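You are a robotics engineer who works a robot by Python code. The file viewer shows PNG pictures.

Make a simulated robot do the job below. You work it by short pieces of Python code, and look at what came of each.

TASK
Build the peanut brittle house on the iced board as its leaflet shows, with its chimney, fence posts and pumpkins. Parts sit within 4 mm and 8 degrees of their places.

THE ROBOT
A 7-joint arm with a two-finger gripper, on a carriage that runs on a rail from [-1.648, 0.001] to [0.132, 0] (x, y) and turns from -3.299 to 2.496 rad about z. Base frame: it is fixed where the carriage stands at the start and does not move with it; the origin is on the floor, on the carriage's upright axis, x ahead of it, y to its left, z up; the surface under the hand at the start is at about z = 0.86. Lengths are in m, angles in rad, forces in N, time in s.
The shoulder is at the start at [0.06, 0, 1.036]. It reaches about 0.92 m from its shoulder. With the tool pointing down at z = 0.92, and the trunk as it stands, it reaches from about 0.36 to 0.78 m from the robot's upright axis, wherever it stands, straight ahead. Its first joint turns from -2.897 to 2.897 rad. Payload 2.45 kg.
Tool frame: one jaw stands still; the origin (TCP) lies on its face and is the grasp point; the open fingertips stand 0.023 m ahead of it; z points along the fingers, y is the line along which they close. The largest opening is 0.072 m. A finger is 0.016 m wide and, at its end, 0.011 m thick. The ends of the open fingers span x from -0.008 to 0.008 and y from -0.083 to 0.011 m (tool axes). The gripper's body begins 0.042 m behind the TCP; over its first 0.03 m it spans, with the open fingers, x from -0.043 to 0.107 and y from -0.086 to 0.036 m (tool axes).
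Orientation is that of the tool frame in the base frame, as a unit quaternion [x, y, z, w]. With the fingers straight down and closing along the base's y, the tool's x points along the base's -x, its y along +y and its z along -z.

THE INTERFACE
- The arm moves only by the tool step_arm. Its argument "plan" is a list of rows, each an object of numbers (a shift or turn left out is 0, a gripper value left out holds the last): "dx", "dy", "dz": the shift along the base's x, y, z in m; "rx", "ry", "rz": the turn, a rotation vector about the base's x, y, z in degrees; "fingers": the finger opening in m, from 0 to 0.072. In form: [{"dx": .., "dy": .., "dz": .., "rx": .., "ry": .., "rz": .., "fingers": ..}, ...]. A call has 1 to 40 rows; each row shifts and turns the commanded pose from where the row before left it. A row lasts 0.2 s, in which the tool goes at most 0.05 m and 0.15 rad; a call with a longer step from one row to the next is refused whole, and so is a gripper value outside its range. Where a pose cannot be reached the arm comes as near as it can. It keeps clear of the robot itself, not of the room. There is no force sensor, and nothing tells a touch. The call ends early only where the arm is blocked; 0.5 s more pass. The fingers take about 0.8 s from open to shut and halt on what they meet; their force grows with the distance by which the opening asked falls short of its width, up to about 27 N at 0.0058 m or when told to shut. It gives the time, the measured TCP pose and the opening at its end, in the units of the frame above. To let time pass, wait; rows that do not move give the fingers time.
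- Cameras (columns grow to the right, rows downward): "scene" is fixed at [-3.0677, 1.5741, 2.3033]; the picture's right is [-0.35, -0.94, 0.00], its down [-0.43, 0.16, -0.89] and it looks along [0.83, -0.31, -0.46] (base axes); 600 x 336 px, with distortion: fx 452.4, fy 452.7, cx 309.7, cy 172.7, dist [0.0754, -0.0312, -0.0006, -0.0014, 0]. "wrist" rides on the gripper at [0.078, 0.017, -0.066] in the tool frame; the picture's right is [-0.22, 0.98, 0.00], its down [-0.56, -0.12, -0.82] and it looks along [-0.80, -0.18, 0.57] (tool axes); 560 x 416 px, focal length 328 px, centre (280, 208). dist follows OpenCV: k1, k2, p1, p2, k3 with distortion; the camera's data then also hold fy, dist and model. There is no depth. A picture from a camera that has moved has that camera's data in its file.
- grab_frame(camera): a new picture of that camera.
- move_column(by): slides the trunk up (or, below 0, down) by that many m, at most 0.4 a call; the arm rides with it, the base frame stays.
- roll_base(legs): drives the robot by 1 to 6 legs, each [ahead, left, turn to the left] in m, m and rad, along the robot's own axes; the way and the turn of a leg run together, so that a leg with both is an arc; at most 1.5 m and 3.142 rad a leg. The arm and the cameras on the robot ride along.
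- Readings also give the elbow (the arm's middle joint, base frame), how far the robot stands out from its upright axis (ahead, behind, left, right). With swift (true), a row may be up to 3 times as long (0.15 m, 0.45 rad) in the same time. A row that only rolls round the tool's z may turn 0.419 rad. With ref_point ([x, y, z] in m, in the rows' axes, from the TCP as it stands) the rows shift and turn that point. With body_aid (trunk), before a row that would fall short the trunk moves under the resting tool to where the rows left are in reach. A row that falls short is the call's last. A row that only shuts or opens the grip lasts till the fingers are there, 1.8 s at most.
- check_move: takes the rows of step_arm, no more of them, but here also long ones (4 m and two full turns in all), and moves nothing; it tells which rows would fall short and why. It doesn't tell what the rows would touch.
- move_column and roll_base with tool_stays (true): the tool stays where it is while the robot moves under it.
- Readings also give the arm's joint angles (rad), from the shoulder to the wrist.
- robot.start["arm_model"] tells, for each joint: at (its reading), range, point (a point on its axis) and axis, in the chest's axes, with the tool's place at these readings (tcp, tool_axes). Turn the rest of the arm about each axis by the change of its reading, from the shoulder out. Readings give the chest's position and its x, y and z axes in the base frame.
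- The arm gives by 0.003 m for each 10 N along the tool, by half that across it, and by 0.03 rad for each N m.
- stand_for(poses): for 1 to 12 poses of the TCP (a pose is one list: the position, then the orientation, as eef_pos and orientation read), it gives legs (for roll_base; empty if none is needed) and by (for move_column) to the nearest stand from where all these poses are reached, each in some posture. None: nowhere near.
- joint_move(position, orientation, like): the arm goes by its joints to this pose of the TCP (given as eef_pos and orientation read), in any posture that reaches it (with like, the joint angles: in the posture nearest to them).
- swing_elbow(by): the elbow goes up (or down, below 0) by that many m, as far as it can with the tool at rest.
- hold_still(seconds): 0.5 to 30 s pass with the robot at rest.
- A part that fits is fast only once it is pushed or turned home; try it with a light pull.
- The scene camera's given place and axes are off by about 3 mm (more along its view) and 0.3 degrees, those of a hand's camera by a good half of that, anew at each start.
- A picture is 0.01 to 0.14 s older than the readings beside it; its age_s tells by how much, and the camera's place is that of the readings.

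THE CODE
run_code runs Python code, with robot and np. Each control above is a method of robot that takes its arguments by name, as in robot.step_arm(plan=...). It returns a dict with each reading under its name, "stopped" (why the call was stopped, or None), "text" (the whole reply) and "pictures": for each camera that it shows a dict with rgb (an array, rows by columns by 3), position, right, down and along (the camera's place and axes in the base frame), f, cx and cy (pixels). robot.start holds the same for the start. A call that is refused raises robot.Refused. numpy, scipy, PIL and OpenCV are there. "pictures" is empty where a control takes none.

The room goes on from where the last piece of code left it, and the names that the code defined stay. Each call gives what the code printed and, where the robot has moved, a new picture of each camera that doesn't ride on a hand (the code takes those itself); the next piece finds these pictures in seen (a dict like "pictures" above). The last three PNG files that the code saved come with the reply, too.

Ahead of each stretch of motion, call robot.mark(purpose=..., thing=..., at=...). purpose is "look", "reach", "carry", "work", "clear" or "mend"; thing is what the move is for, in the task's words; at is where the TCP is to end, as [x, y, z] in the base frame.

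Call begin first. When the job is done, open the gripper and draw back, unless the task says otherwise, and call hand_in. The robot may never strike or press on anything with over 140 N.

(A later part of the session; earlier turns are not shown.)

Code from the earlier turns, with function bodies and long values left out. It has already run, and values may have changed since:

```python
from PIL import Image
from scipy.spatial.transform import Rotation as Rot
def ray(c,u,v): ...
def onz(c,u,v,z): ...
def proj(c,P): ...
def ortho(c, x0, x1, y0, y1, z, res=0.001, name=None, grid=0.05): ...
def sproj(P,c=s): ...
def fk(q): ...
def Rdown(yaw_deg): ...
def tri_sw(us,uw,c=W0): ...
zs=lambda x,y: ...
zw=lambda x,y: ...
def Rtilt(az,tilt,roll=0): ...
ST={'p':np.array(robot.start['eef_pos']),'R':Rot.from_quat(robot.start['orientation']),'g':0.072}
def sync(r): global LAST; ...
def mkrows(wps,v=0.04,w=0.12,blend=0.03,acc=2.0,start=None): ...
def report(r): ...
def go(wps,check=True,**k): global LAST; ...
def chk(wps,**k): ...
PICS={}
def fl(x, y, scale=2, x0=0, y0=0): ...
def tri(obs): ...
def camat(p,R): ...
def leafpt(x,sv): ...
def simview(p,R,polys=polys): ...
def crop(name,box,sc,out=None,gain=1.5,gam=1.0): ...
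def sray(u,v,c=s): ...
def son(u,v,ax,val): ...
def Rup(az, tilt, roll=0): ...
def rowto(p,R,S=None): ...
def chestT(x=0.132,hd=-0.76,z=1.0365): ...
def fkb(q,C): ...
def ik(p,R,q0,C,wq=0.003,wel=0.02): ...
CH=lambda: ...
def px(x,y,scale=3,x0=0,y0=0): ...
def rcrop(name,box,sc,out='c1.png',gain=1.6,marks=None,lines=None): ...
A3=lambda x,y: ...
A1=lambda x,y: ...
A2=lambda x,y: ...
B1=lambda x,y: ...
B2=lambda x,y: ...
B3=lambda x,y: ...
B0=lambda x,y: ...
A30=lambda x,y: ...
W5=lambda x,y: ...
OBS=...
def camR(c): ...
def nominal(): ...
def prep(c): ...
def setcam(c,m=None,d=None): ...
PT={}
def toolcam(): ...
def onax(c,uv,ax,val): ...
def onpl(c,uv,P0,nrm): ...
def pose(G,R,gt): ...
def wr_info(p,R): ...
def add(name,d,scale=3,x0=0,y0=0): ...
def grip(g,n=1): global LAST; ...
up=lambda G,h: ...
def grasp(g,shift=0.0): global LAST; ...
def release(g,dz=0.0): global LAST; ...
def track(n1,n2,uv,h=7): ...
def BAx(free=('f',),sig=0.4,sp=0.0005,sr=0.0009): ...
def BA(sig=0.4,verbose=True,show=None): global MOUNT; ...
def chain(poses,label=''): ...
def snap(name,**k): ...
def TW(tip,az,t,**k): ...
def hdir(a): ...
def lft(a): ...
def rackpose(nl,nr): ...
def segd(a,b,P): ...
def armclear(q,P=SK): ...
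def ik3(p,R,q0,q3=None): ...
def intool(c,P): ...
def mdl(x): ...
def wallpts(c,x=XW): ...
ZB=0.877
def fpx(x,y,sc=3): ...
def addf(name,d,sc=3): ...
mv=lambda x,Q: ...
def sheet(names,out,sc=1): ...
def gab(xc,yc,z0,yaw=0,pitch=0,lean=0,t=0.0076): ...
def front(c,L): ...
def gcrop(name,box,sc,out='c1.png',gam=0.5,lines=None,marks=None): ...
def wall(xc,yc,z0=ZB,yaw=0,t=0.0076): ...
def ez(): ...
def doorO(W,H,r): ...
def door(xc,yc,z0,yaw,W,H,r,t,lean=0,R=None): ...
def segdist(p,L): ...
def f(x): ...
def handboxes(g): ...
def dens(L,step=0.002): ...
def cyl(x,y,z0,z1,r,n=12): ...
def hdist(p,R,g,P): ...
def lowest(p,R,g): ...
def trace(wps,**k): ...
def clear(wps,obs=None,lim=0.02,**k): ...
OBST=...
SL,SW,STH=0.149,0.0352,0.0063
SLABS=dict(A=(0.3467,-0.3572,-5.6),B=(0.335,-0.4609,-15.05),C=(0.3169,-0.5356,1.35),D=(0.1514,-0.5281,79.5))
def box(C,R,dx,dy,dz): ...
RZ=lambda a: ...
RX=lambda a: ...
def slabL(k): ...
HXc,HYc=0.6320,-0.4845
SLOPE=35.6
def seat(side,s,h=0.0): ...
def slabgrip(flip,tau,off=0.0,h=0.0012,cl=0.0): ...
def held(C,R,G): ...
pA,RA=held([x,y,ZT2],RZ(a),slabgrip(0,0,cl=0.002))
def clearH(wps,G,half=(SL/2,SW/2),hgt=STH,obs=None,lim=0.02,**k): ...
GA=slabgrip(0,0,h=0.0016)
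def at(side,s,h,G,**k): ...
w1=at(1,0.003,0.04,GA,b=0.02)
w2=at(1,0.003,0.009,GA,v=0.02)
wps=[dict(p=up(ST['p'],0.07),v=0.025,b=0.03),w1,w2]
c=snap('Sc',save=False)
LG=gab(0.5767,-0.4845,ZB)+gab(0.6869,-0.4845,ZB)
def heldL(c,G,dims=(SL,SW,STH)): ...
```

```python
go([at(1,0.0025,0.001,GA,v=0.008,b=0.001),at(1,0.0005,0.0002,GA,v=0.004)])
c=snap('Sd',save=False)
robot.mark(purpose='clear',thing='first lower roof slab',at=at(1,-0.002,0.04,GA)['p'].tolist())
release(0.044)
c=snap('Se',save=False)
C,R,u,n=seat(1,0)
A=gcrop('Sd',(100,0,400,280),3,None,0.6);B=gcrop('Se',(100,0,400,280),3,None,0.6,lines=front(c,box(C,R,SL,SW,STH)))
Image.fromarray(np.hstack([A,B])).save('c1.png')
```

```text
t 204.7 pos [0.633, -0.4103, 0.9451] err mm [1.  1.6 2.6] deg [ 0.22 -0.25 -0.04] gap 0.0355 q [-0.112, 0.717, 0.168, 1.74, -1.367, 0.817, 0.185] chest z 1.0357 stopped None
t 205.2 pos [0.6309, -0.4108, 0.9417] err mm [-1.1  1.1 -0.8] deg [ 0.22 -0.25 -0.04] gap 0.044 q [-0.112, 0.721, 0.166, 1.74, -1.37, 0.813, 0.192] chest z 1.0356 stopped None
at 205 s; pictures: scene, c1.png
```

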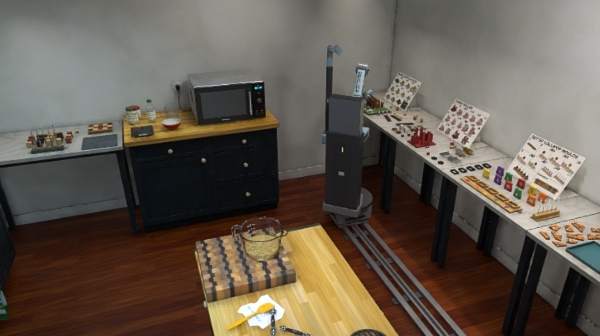

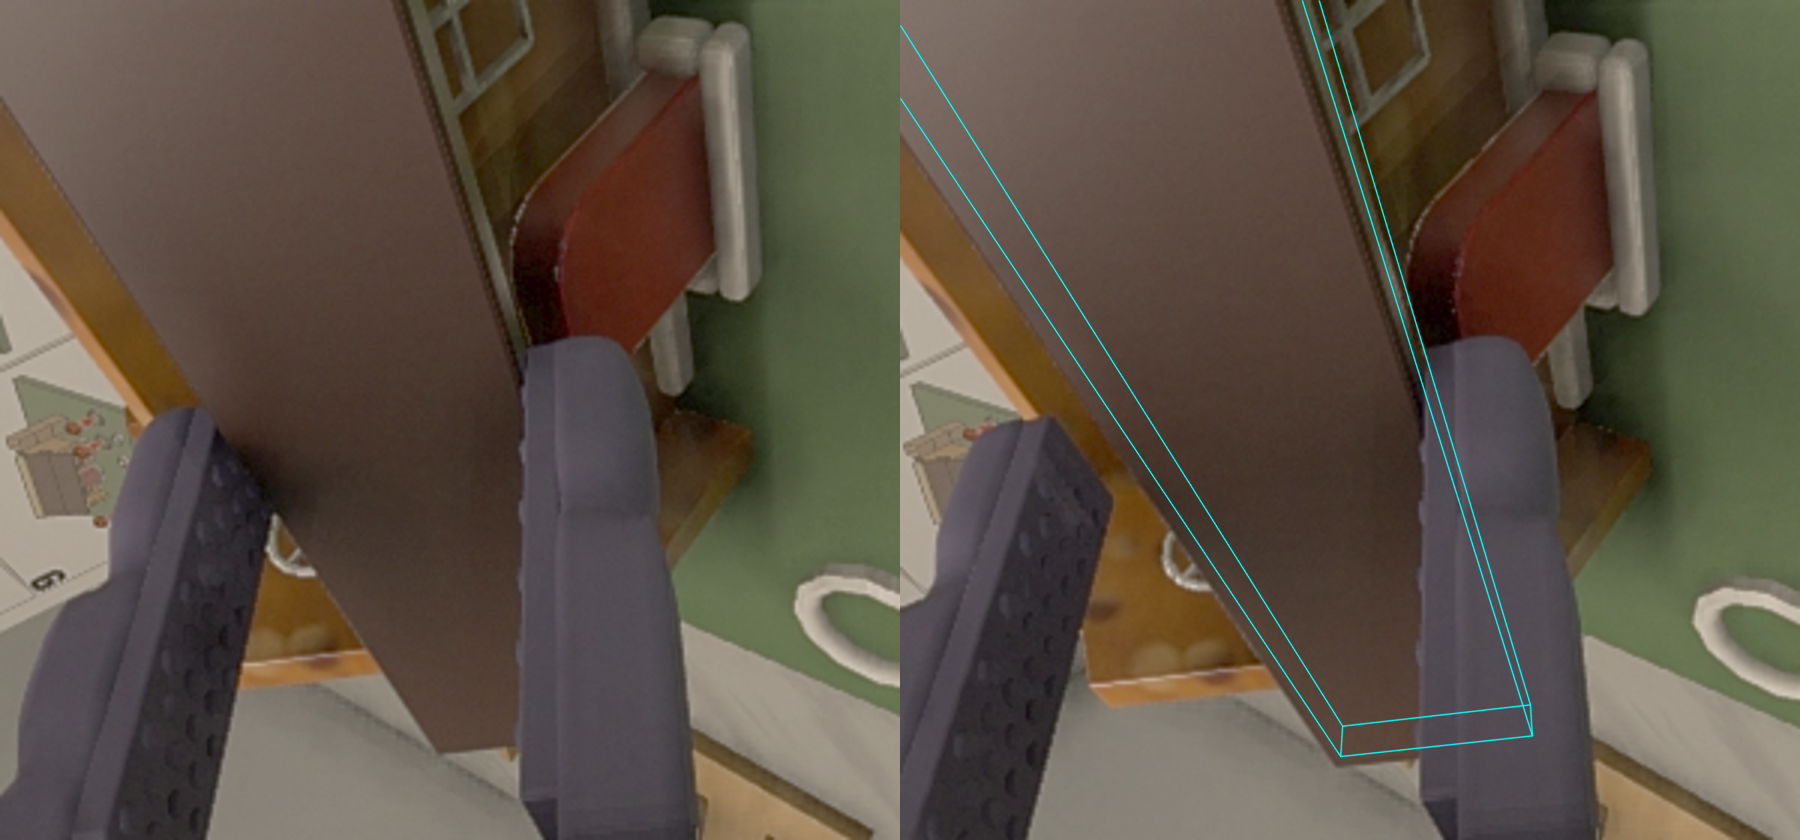

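```python
go([at(1,-0.0025,0.003,GA,v=0.006,b=0.002),at(1,-0.003,0.06,GA,v=0.03)])
c=snap('Sf',save=False)
gcrop('Sf',(0,0,560,310),3,'c2.png',0.6)
gcrop('Sf',(140,0,380,200),6,'c1.png',0.6,lines=front(c,LG[9:]+box(C,R,SL,SW,STH)))
```

```text
t 206.5 pos [0.6313, -0.3725, 0.9905] err mm [-0.7  1.7  1.5] deg [ 0.22 -0.25 -0.04] gap 0.044 q [-0.15, 0.611, 0.197, 1.785, -1.309, 0.899, 0.122] chest z 1.0356 stopped None
at 206 s; pictures: scene, c2.png, c1.png
```

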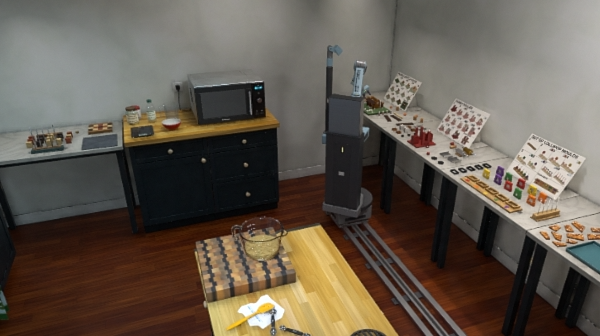

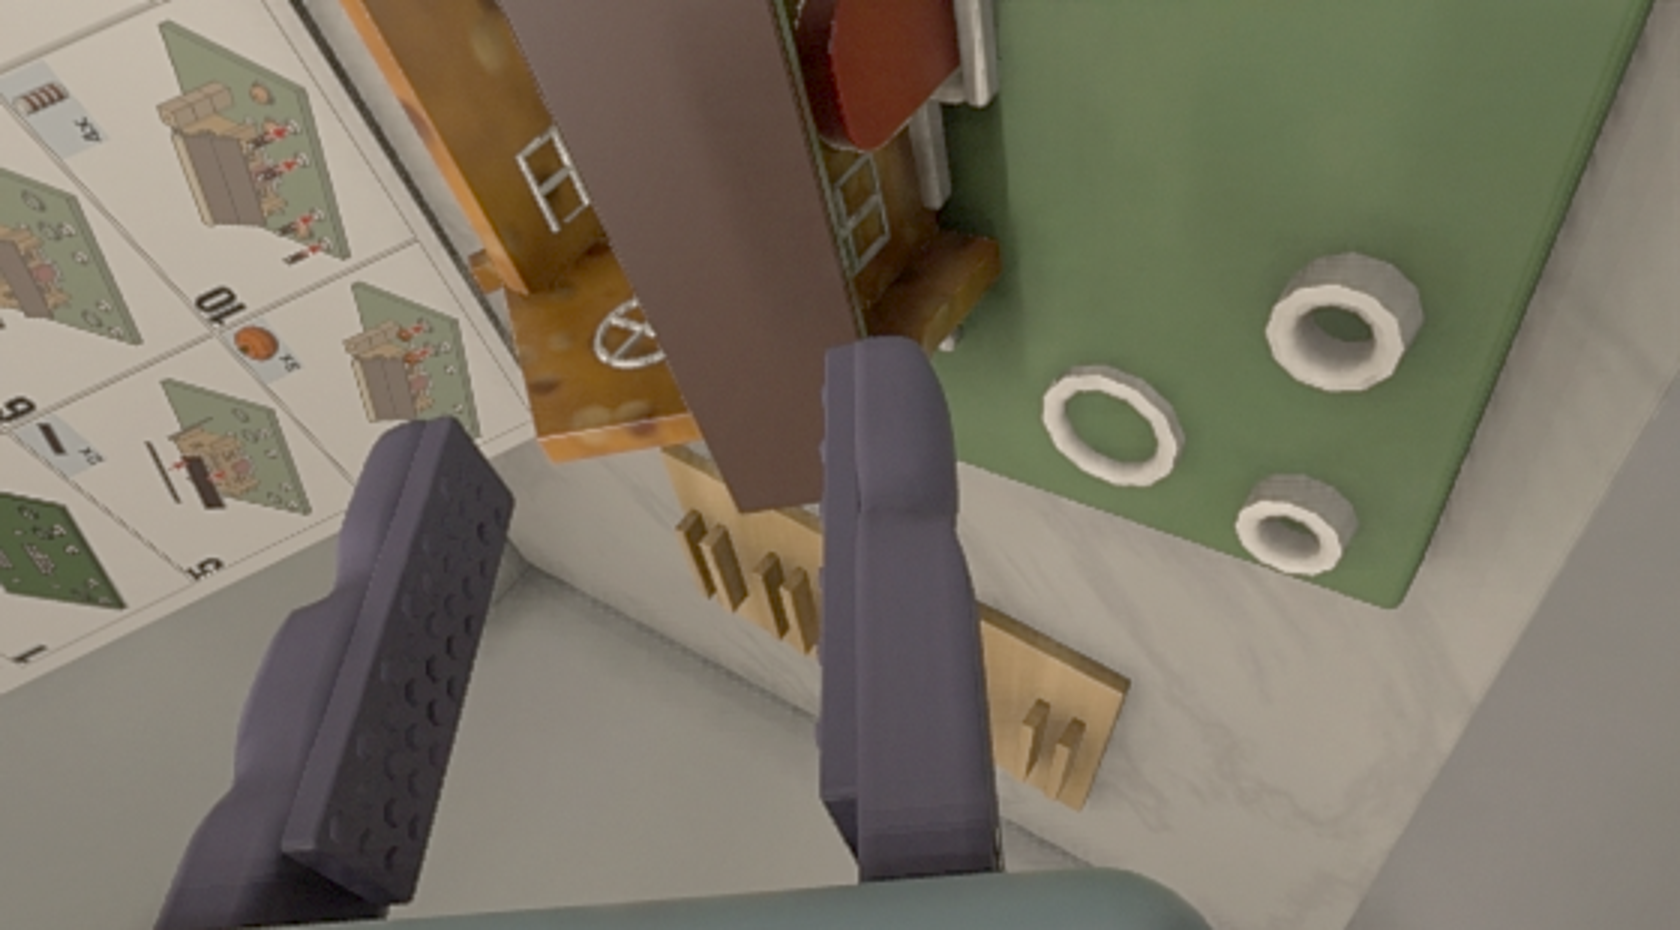

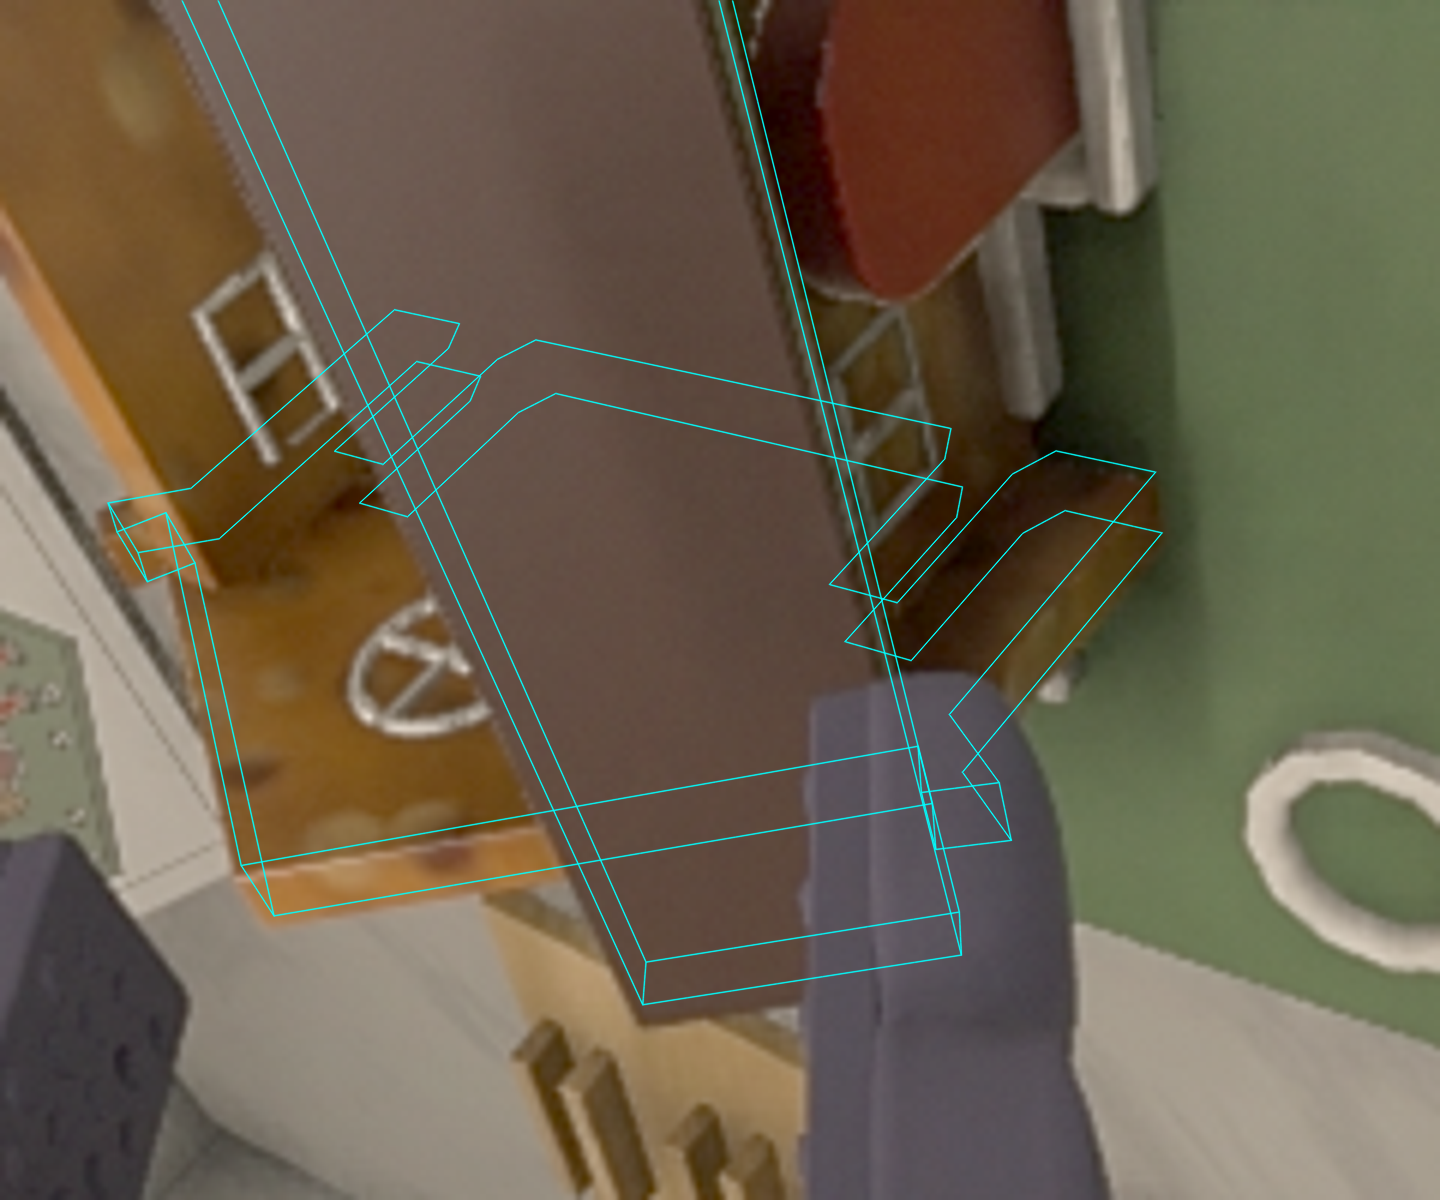

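```python
A=gcrop('Dg',(370,130,470,200),8,None,0.6);B=gcrop('Dh',(370,170,470,240),8,None,0.6)
C_=gcrop('Dg',(55,180,155,250),8,None,0.6);D_=gcrop('Dh',(55,210,155,280),8,None,0.6)
Image.fromarray(np.vstack([np.hstack([A,B]),np.hstack([C_,D_])])).save('c1.png')
A=gcrop('Se',(150,210,270,270),8,None,0.6);B=gcrop('Sf',(165,125,285,185),8,None,0.6)
Image.fromarray(np.vstack([A,B])).save('c2.png')
gcrop('Se',(0,0,560,310),3,'c3.png',0.6,marks=[PT['sock1'],PT['sock2'],PT['ringF']])
```

```text
at 206 s; pictures: c1.png, c2.png, c3.png
```

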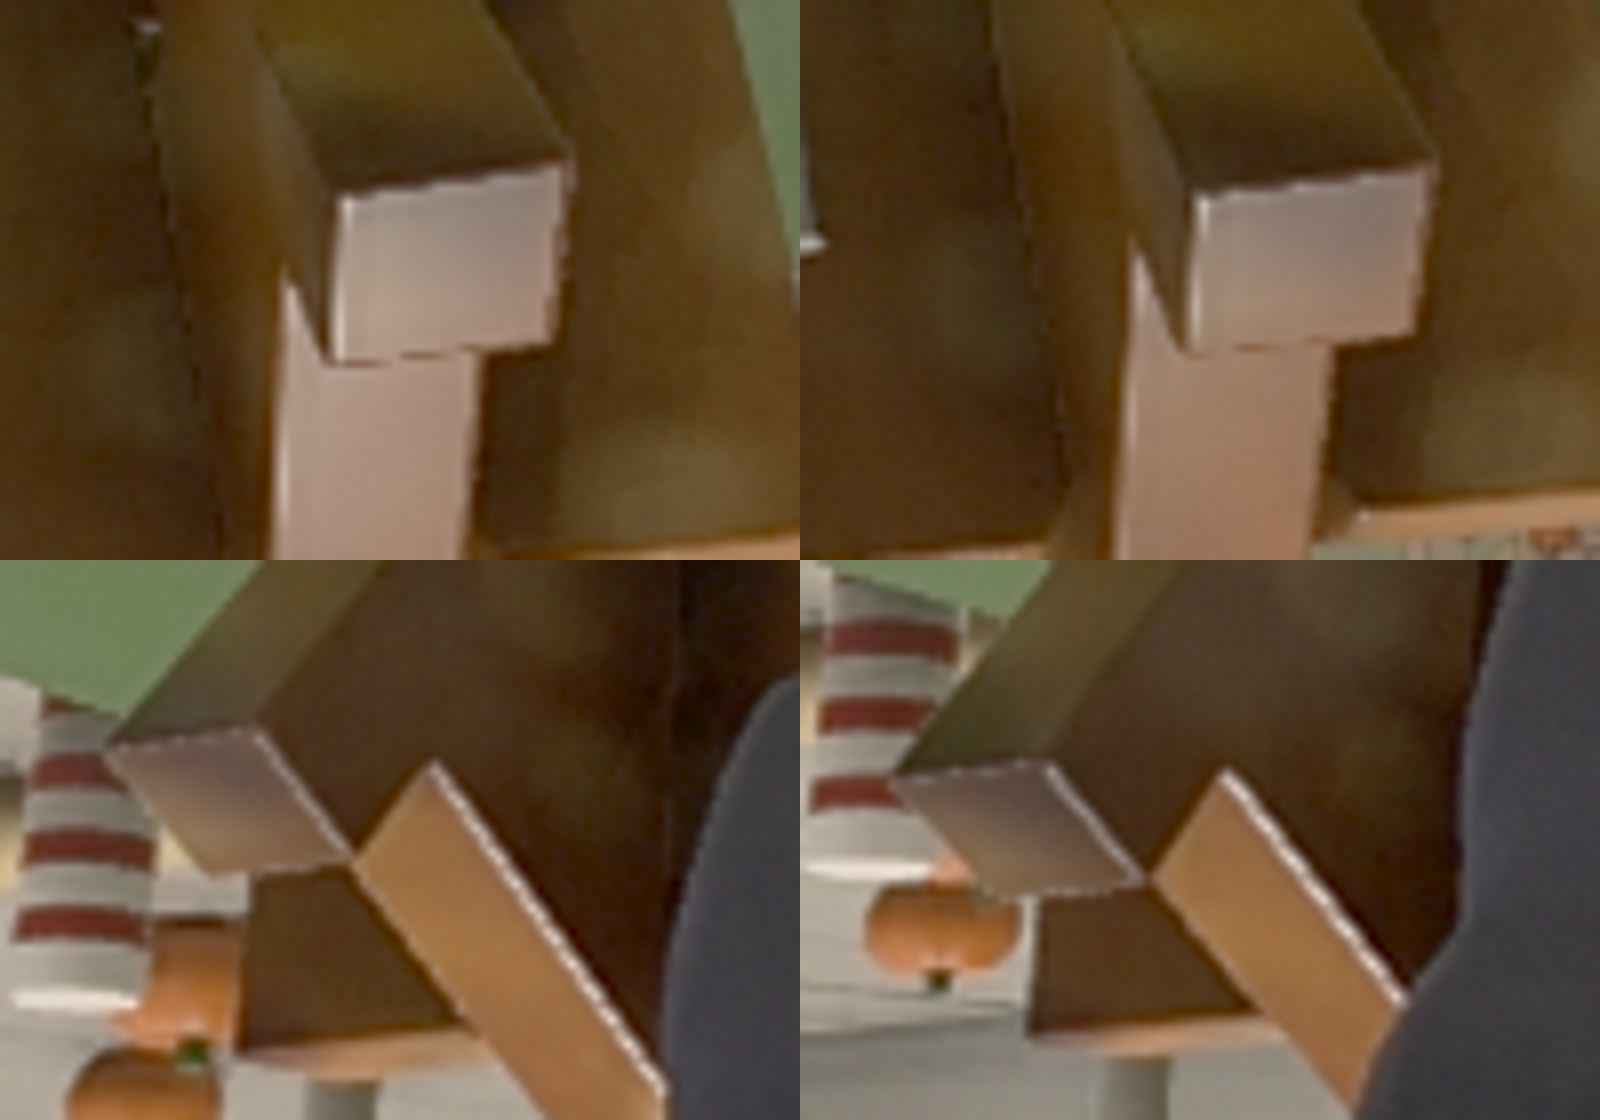

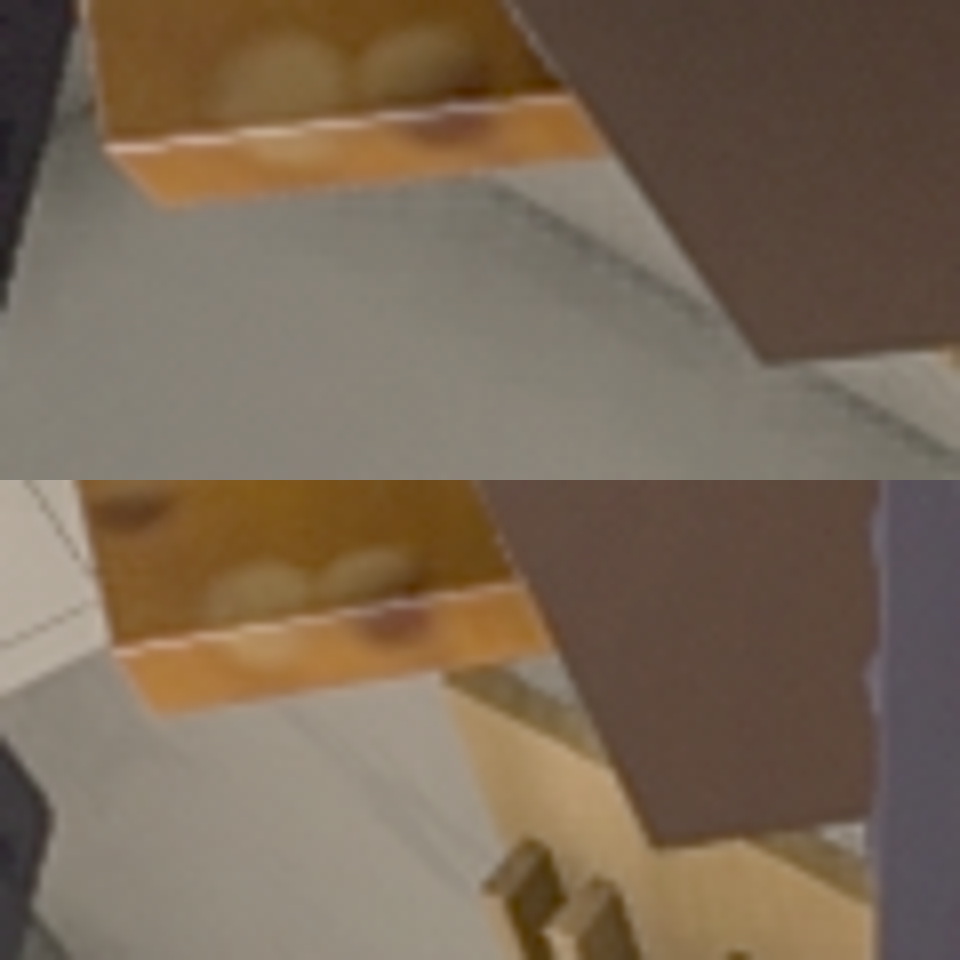

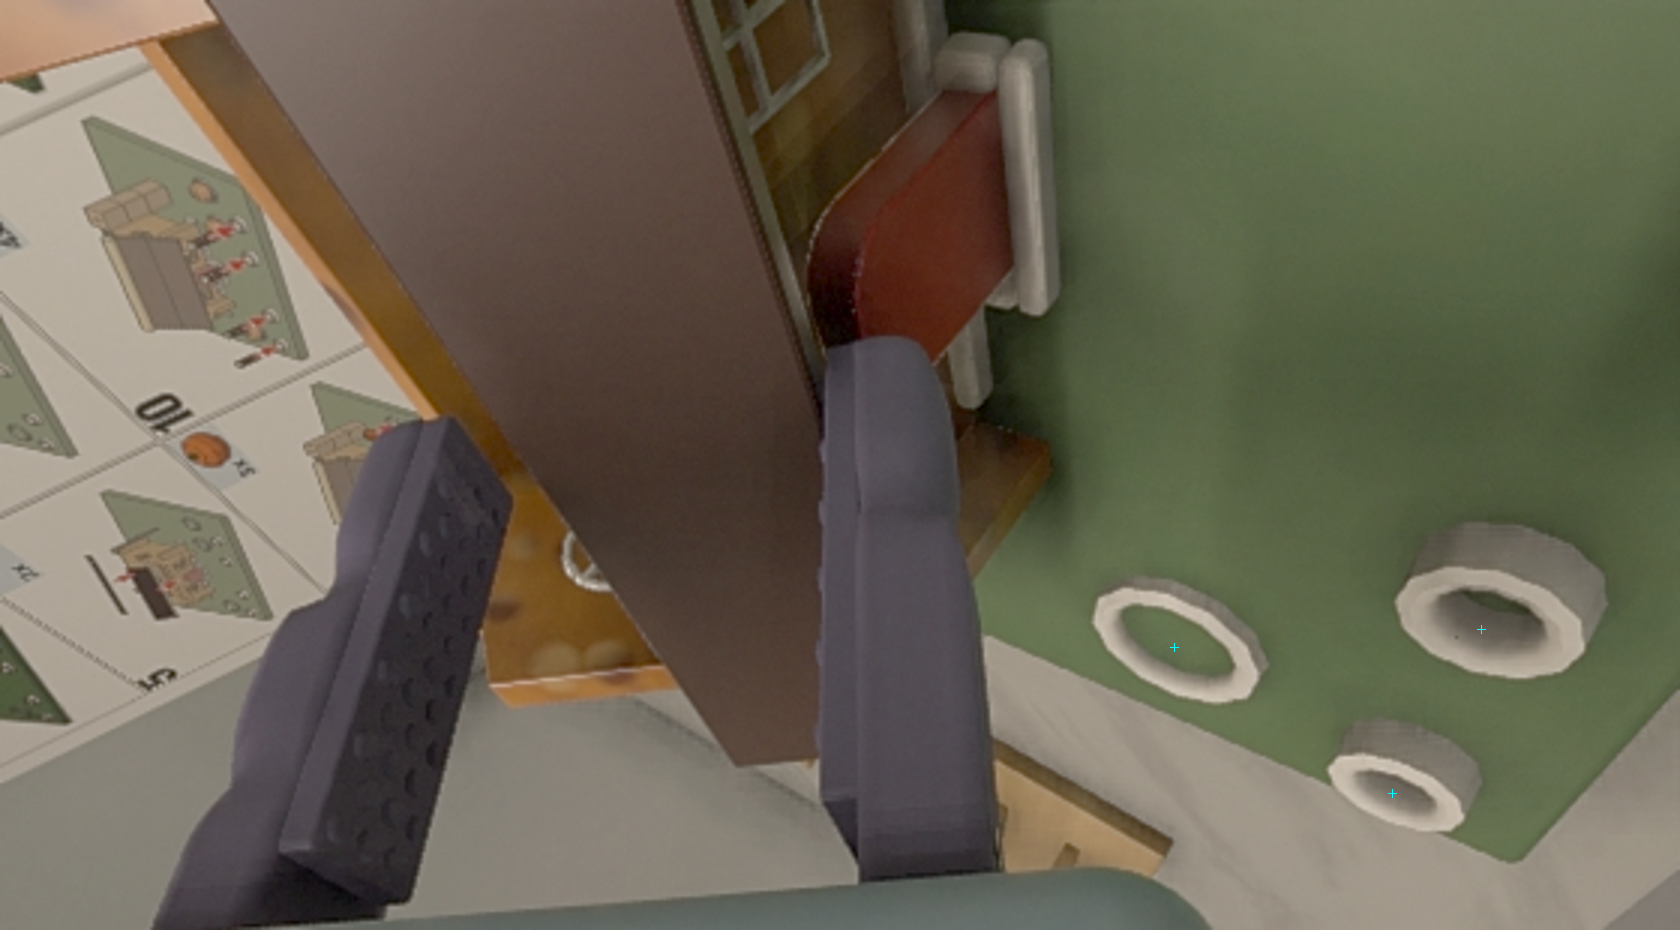

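```python
add('Se',dict(ap2n=(104,148),ap2f=(163,210),sAc=(763,366)),8,150,210)
add('Sf',dict(ap2n=(114,654-480),ap2f=(161,717-480),sAc=(653,849-480)),8,165,125)
add('Se',dict(sock1=(1396,793),sock2=(1490,625),ringF=(1175,646)))
add('Sf',dict(sock1=(1288,534),sock2=(1336,337),ringF=(1109,431)))
add('Sc',dict(sock1=(1402,743),sock2=(1496,563),ringF=(1186,604)))
add('Dg',dict(h2in=(283,268),h2Tn=(327,366),h2Tf=(553,343),h2On=(338,190),h2Of=(574,154)),8,370,130)
add('Dh',dict(h2in=(331,235),h2Tn=(384,355),h2Tf=(615,335),h2On=(393,190),h2Of=(638,157)),8,370,170)
add('Dg',dict(h1in=(435,200),h1Tf=(352,297),h1Tn=(212,315),h1Of=(260,162),h1On=(104,186)),8,55,180)
add('Dh',dict(h1in=(425,208),h1Tf=(347,322),h1Tn=(202,340),h1Of=(253,198),h1On=(92,216)),8,55,210)
add('Dg',dict(dF=(848,208),dN=(590,254),foF=(1052,246)))
add('De',dict(sock1=(294,386)))
add('De',dict(ap2f=(553,903),h1On=(11,779)))
del OBS['h1On'][-1]
BA(verbose=False,show=['Sc','Se','Sf','Dg','Dh','ap2n','ap2f','sAc','h2in','h2Tn','h2Tf','h2On','h2Of','h1in','h1Tf','h1Tn','h1Of','h1On','sock1','sock2','ringF'])
C,R,u,n=seat(1,0);O=C-u*SW/2
for k in ['ap2n','ap2f','sAc','h2in','h2Tn','h2Tf','h1in','h1Tf','h1Tn']: print(k,'x %.4f s %.1f h %.1f'%(PT[k][0],(PT[k]-O)@u*1000,(PT[k]-O)@n*1000))
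```

```text
mount mm [-0.17  0.6   1.11] deg [ 0.12 -0.02 -0.03] sd [0.23 0.19 0.34] [0.04 0.04 0.04] cost 204.2 n 445
Dg [-0.  0. -0.] [ 0.  0. -0.]
Dh [-0.6  0.2  0. ] [-0. -0. -0.]
Sc [ 0.5 -0.5  0.4] [ 0.   -0.   -0.01]
Se [ 1.1 -0.3 -0.3] [-0.01  0.    0.01]
Sf [-0.5 -0.4 -0.1] [ 0.01  0.   -0.02]
ringF [ 0.7269 -0.3987  0.8797] [0.1 0.7 0.4 0.4 0.5 1.  0.8 0.8 0.6 0.3 1.  0.3 0.7 0.1]
sock1 [ 0.7371 -0.354   0.8849] [0.3 0.6 0.2 0.4 0.7 0.3 0.2 0.1 0.1 0.7 0.3 0.5 0.5 0.2 0.6 0.1 0.2]
sock2 [ 0.682  -0.3538  0.8852] [0.1 1.9 0.2 0.3 1.4 0.3 0.2 0.2 0.6 0.2 0.5 0.4]
ap2n [ 0.6854 -0.4874  0.9644] [0.2 0.2]
ap2f [ 0.6908 -0.4848  0.9649] [0.2 0.3 0.3]
sAc [ 0.7071 -0.4503  0.9496] [0.1 0.2]
h2in [ 0.6844 -0.4339  0.9201] [0.1 0.1]
h2Tn [ 0.6843 -0.4284  0.9264] [0.2 0.2]
h2Tf [ 0.6926 -0.4288  0.9265] [0.1 0.1]
h2On [ 0.6844 -0.4223  0.9216] [0.1 0.1]
h2Of [ 0.6927 -0.4224  0.9215] [0. 0.]
h1in [ 0.5725 -0.4344  0.9201] [0.3 0.3]
h1Tf [ 0.5732 -0.4289  0.9264] [0.1 0.1]
h1Tn [ 0.5665 -0.4279  0.9267] [0. 0.]
h1Of [ 0.5741 -0.4217  0.922 ] [0.2 0.2]
h1On [ 0.565  -0.4227  0.9216] [0. 0.]
ap2n x 0.6854 s 74.7 h -1.4
ap2f x 0.6908 s 72.9 h 0.6
sAc x 0.7071 s 35.9 h 8.2
h2in x 0.6844 s 5.4 h -6.2
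h2Tn x 0.6843 s 4.6 h 2.1
h2Tf x 0.6926 s 5.0 h 2.0
h1in x 0.5725 s 5.8 h -6.5
h1Tf x 0.5732 s 5.0 h 1.8
h1Tn x 0.5665 s 4.4 h 2.6
at 206 s; pictures: none, as the robot has not moved
```

```python
for k,xf in [('h1in',0.5807),('h1Tf',0.5807),('h1Tn',0.5728),('h1Of',0.5807),('h1On',0.5728),('h2in',0.6830),('h2Tn',0.6830),('h2Tf',0.6909),('h2On',0.6830),('h2Of',0.6909)]:
    P=np.mean([onax(PICS[n_],uv,0,xf) for n_,uv in OBS[k]],0);print(k,P,'s %.1f h %.1f'%((P-O)@u*1000,(P-O)@n*1000))
    del OBS[k];del PT[k]
print(onax(PICS['Se'],OBS['ap2n'][0][1],0,0.683),onax(PICS['Sf'],OBS['ap2n'][1][1],0,0.683))
```

```text
h1in [ 0.5807 -0.4244  0.9232] s -0.5 h 1.9
h1Tf [ 0.5807 -0.4201  0.9288] s -0.8 h 8.9
h1Tn [ 0.5728 -0.4211  0.9285] s -0.1 h 8.1
h1Of [ 0.5807 -0.4144  0.9244] s -7.9 h 8.7
h1On [ 0.5728 -0.4148  0.9243] s -7.7 h 8.3
h2in [ 0.683  -0.4272  0.9222] s 1.2 h -0.6
h2Tn [ 0.683  -0.4226  0.9279] s 0.8 h 6.7
h2Tf [ 0.6909 -0.4231  0.928 ] s 1.3 h 6.5
h2On [ 0.683  -0.4165  0.9236] s -6.7 h 6.8
h2Of [ 0.6909 -0.4168  0.9234] s -6.6 h 6.4
[ 0.683  -0.4852  0.9648] [ 0.683  -0.4842  0.9656]
at 206 s; pictures: none, as the robot has not moved
```

```python
STH=0.007;ZT2=0.8600;SW=0.0353
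def seat(side,s,h=0.0):
    R=RX(-side*SLOPE);u=R.apply([0,-side,0]);n=R.apply([0,0,1])
    C=np.array([HXc,HYc+side*0.0586,ZB+0.045])+u*(s+0.0003+SW/2)+n*(h+0.0009)
    return C,R,u,n
def slabcloud(C,R):
    g=np.array([[x,y,z] for x in np.linspace(-SL/2,SL/2,50) for y in np.linspace(-SW/2,SW/2,12) for z in (0,STH)]);return np.array(C)+R.apply(g)
OBST['slab1']=slabcloud(*seat(1,0)[:2])
OBST['stick']=dens([[(0.283,-0.586,0.872),(0.433,-0.586,0.872)]])
def pick(k,G): x,y,a=SLABS[k];return held([x,y,ZT2],RZ(a),G)
GBc=slabgrip(0,10,-0.018,h=0.0015,cl=0.002);GB=slabgrip(0,10,-0.018,h=0.0017)
pB,RB=pick('B',GBc)
wps=[dict(p=[0.45,-0.39,0.985],R=Rot.concatenate([ST['R'],RB]).mean(),g=0.046,b=0.05),dict(p=up(pB,0.07),R=RB,b=0.03),dict(p=up(pB,0.035),v=0.025)]
clear(wps);r=chk(wps)
for s,h in ((0.003,0),(0.009,0.009),(0.02,0.025)):
    w_=at(-1,s,h,GB);print(wr_info(w_['p'],w_['R']))
```

```text
clearance:  | lowest z 0.8965
12 rows
every row is in reach
wrist [ 0.578 -0.631  1.112] dist 0.7202
wrist [ 0.578 -0.632  1.122] dist 0.7218
wrist [ 0.578 -0.632  1.142] dist 0.7247
at 206 s; pictures: scene
```

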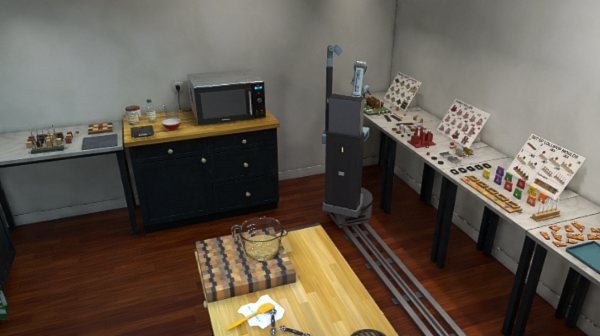

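```python
robot.mark(purpose='reach',thing='second lower roof slab',at=pB.tolist())
go(wps)
c=snap('Sg',save=False)
gcrop('Sg',(0,0,560,310),3,'c1.png',0.6,lines=front(c,slabL('B')+slabL('C')),marks=[PT['ring3'],PT['K1']])
```

```text
t 209.2 pos [0.3175, -0.4363, 0.9208] err mm [-1.4 -0.1  0.3] deg [ 0.17 -0.1  -0.17] gap 0.0458 q [1.009, 0.576, 0.606, 2.192, -0.564, 0.459, -0.691] chest z 1.0368 stopped None
at 209 s; pictures: scene, c1.png
```

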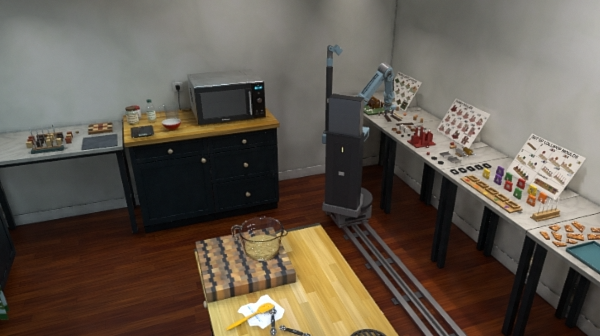

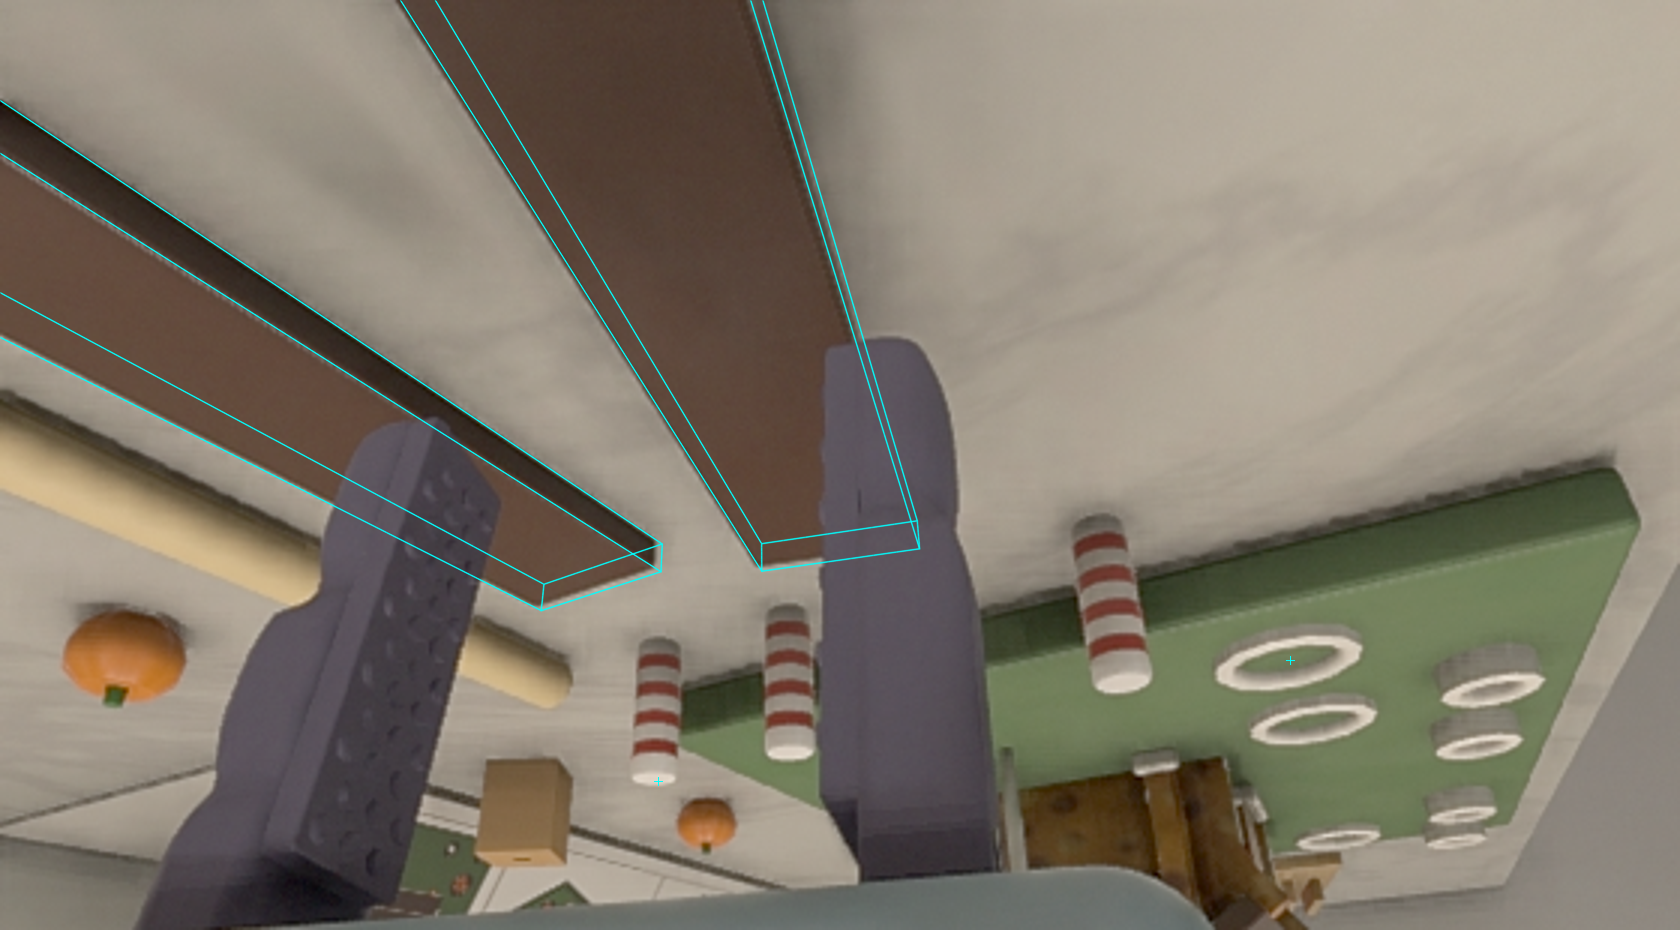

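```python
pB=pB+RB.apply([0,-0.0005,0])
go([dict(p=pB,v=0.016)])
grasp(0.027,0.002)
c=snap('Sh',save=False)
gcrop('Sh',(100,0,400,280),4,'c1.png',0.6,lines=front(c,heldL(c,GB)))
w1=at(-1,0.018,0.028,GB,b=0.012);w0_=dict(p=w1['p']+[-0.16,-0.01,0.0],R=w1['R'],b=0.04);w2=at(-1,0.007,0.008,GB,v=0.015)
wps=[dict(p=up(ST['p'],0.075),v=0.025,b=0.03),w0_,w1,w2]
clear(wps);clearH(wps,GB);r=chk(wps,v=0.035)
```

```text
t 210.2 pos [0.3198, -0.4356, 0.8877] err mm [1.1 1.1 2.2] deg [ 0.16 -0.09 -0.04] gap 0.0458 q [0.932, 0.641, 0.51, 2.203, -0.595, 0.353, -0.618] chest z 1.0368 stopped None
t 211.3 pos [0.3184, -0.4384, 0.8861] err mm [0.2 0.2 0.6] deg [ 0.05 -0.08 -0.18] gap 0.0349 q [0.935, 0.642, 0.51, 2.197, -0.597, 0.358, -0.623] chest z 1.0367 stopped None
clearance: walls 11.8 mm (movtip, row 16.0/16) | lowest z 0.8615
held part clearance: walls 9.8 mm (row 16.0/16); gables 7.9 mm (row 16.0/16)
16 rows
every row is in reach
at 211 s; pictures: scene, c1.png
```

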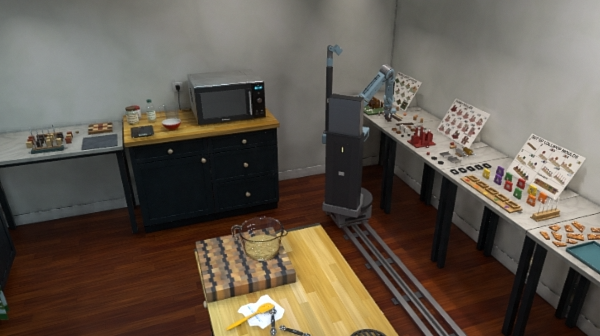

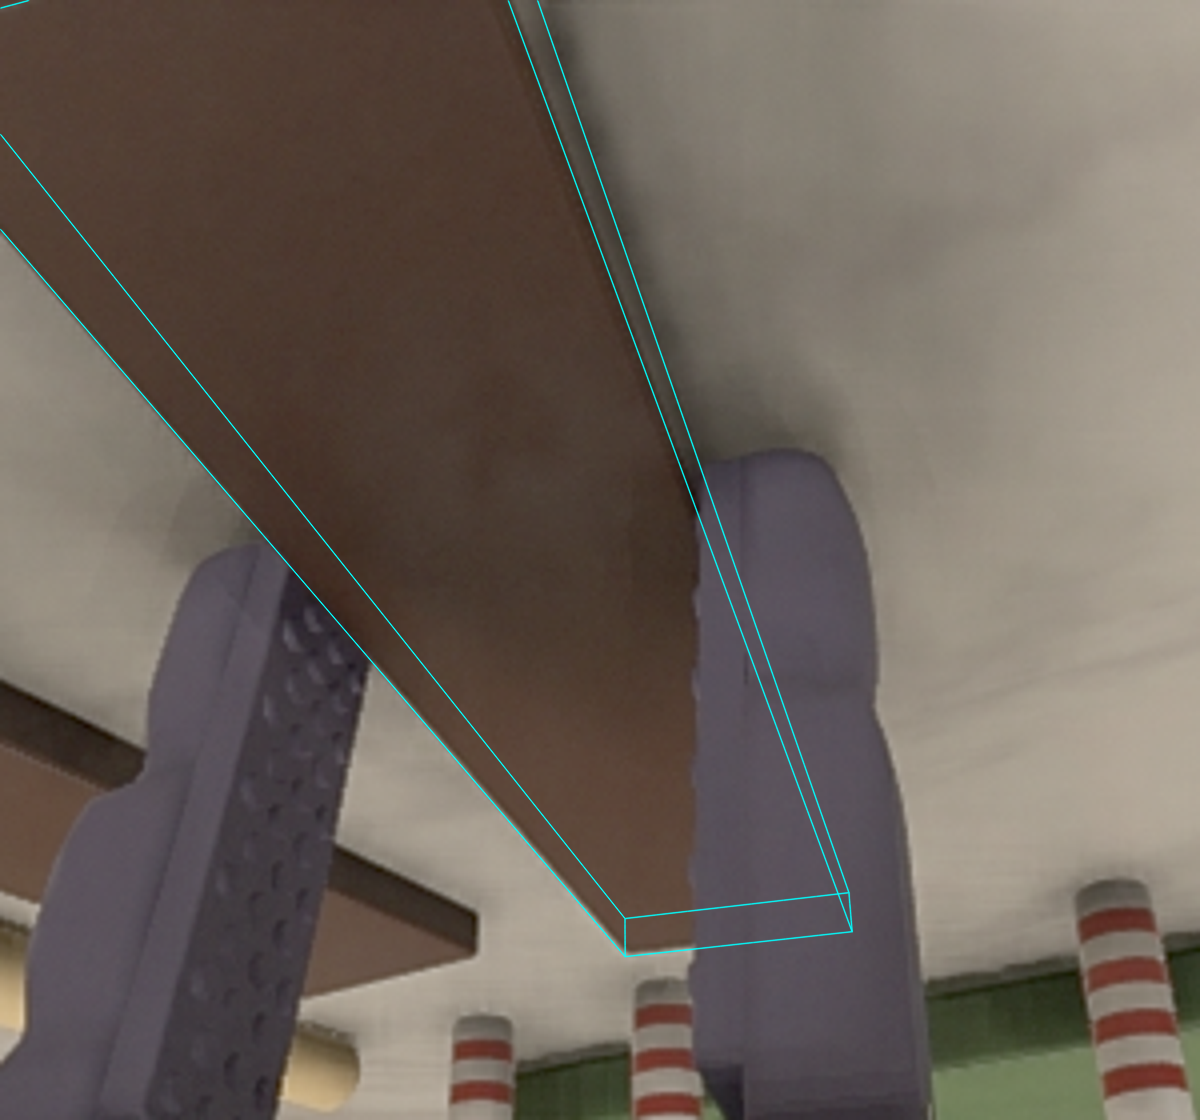

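```python
robot.mark(purpose='carry',thing='second lower roof slab',at=at(-1,0.001,0,GB)['p'].tolist())
go(wps,v=0.035)
c=snap('Si',save=False)
LG=gab(0.5767,-0.4845,ZB+0.001)+gab(0.6869,-0.4845,ZB+0.001)
LS1=box(*seat(1,0)[:2],SL,SW,STH)
gcrop('Si',(0,0,560,310),3,'c2.png',0.6)
gcrop('Si',(100,0,440,280),4,'c1.png',0.6,lines=front(c,LG+heldL(c,GB)+LS1))
```

```text
t 215.0 pos [0.6102, -0.527, 0.9767] err mm [0.2 1.6 1.7] deg [ 0.08  0.15 -0.11] gap 0.0349 q [0.38, 1.25, 0.681, 0.579, -0.829, 2.157, -1.461] chest z 1.0364 stopped None
at 215 s; pictures: scene, c2.png, c1.png
```

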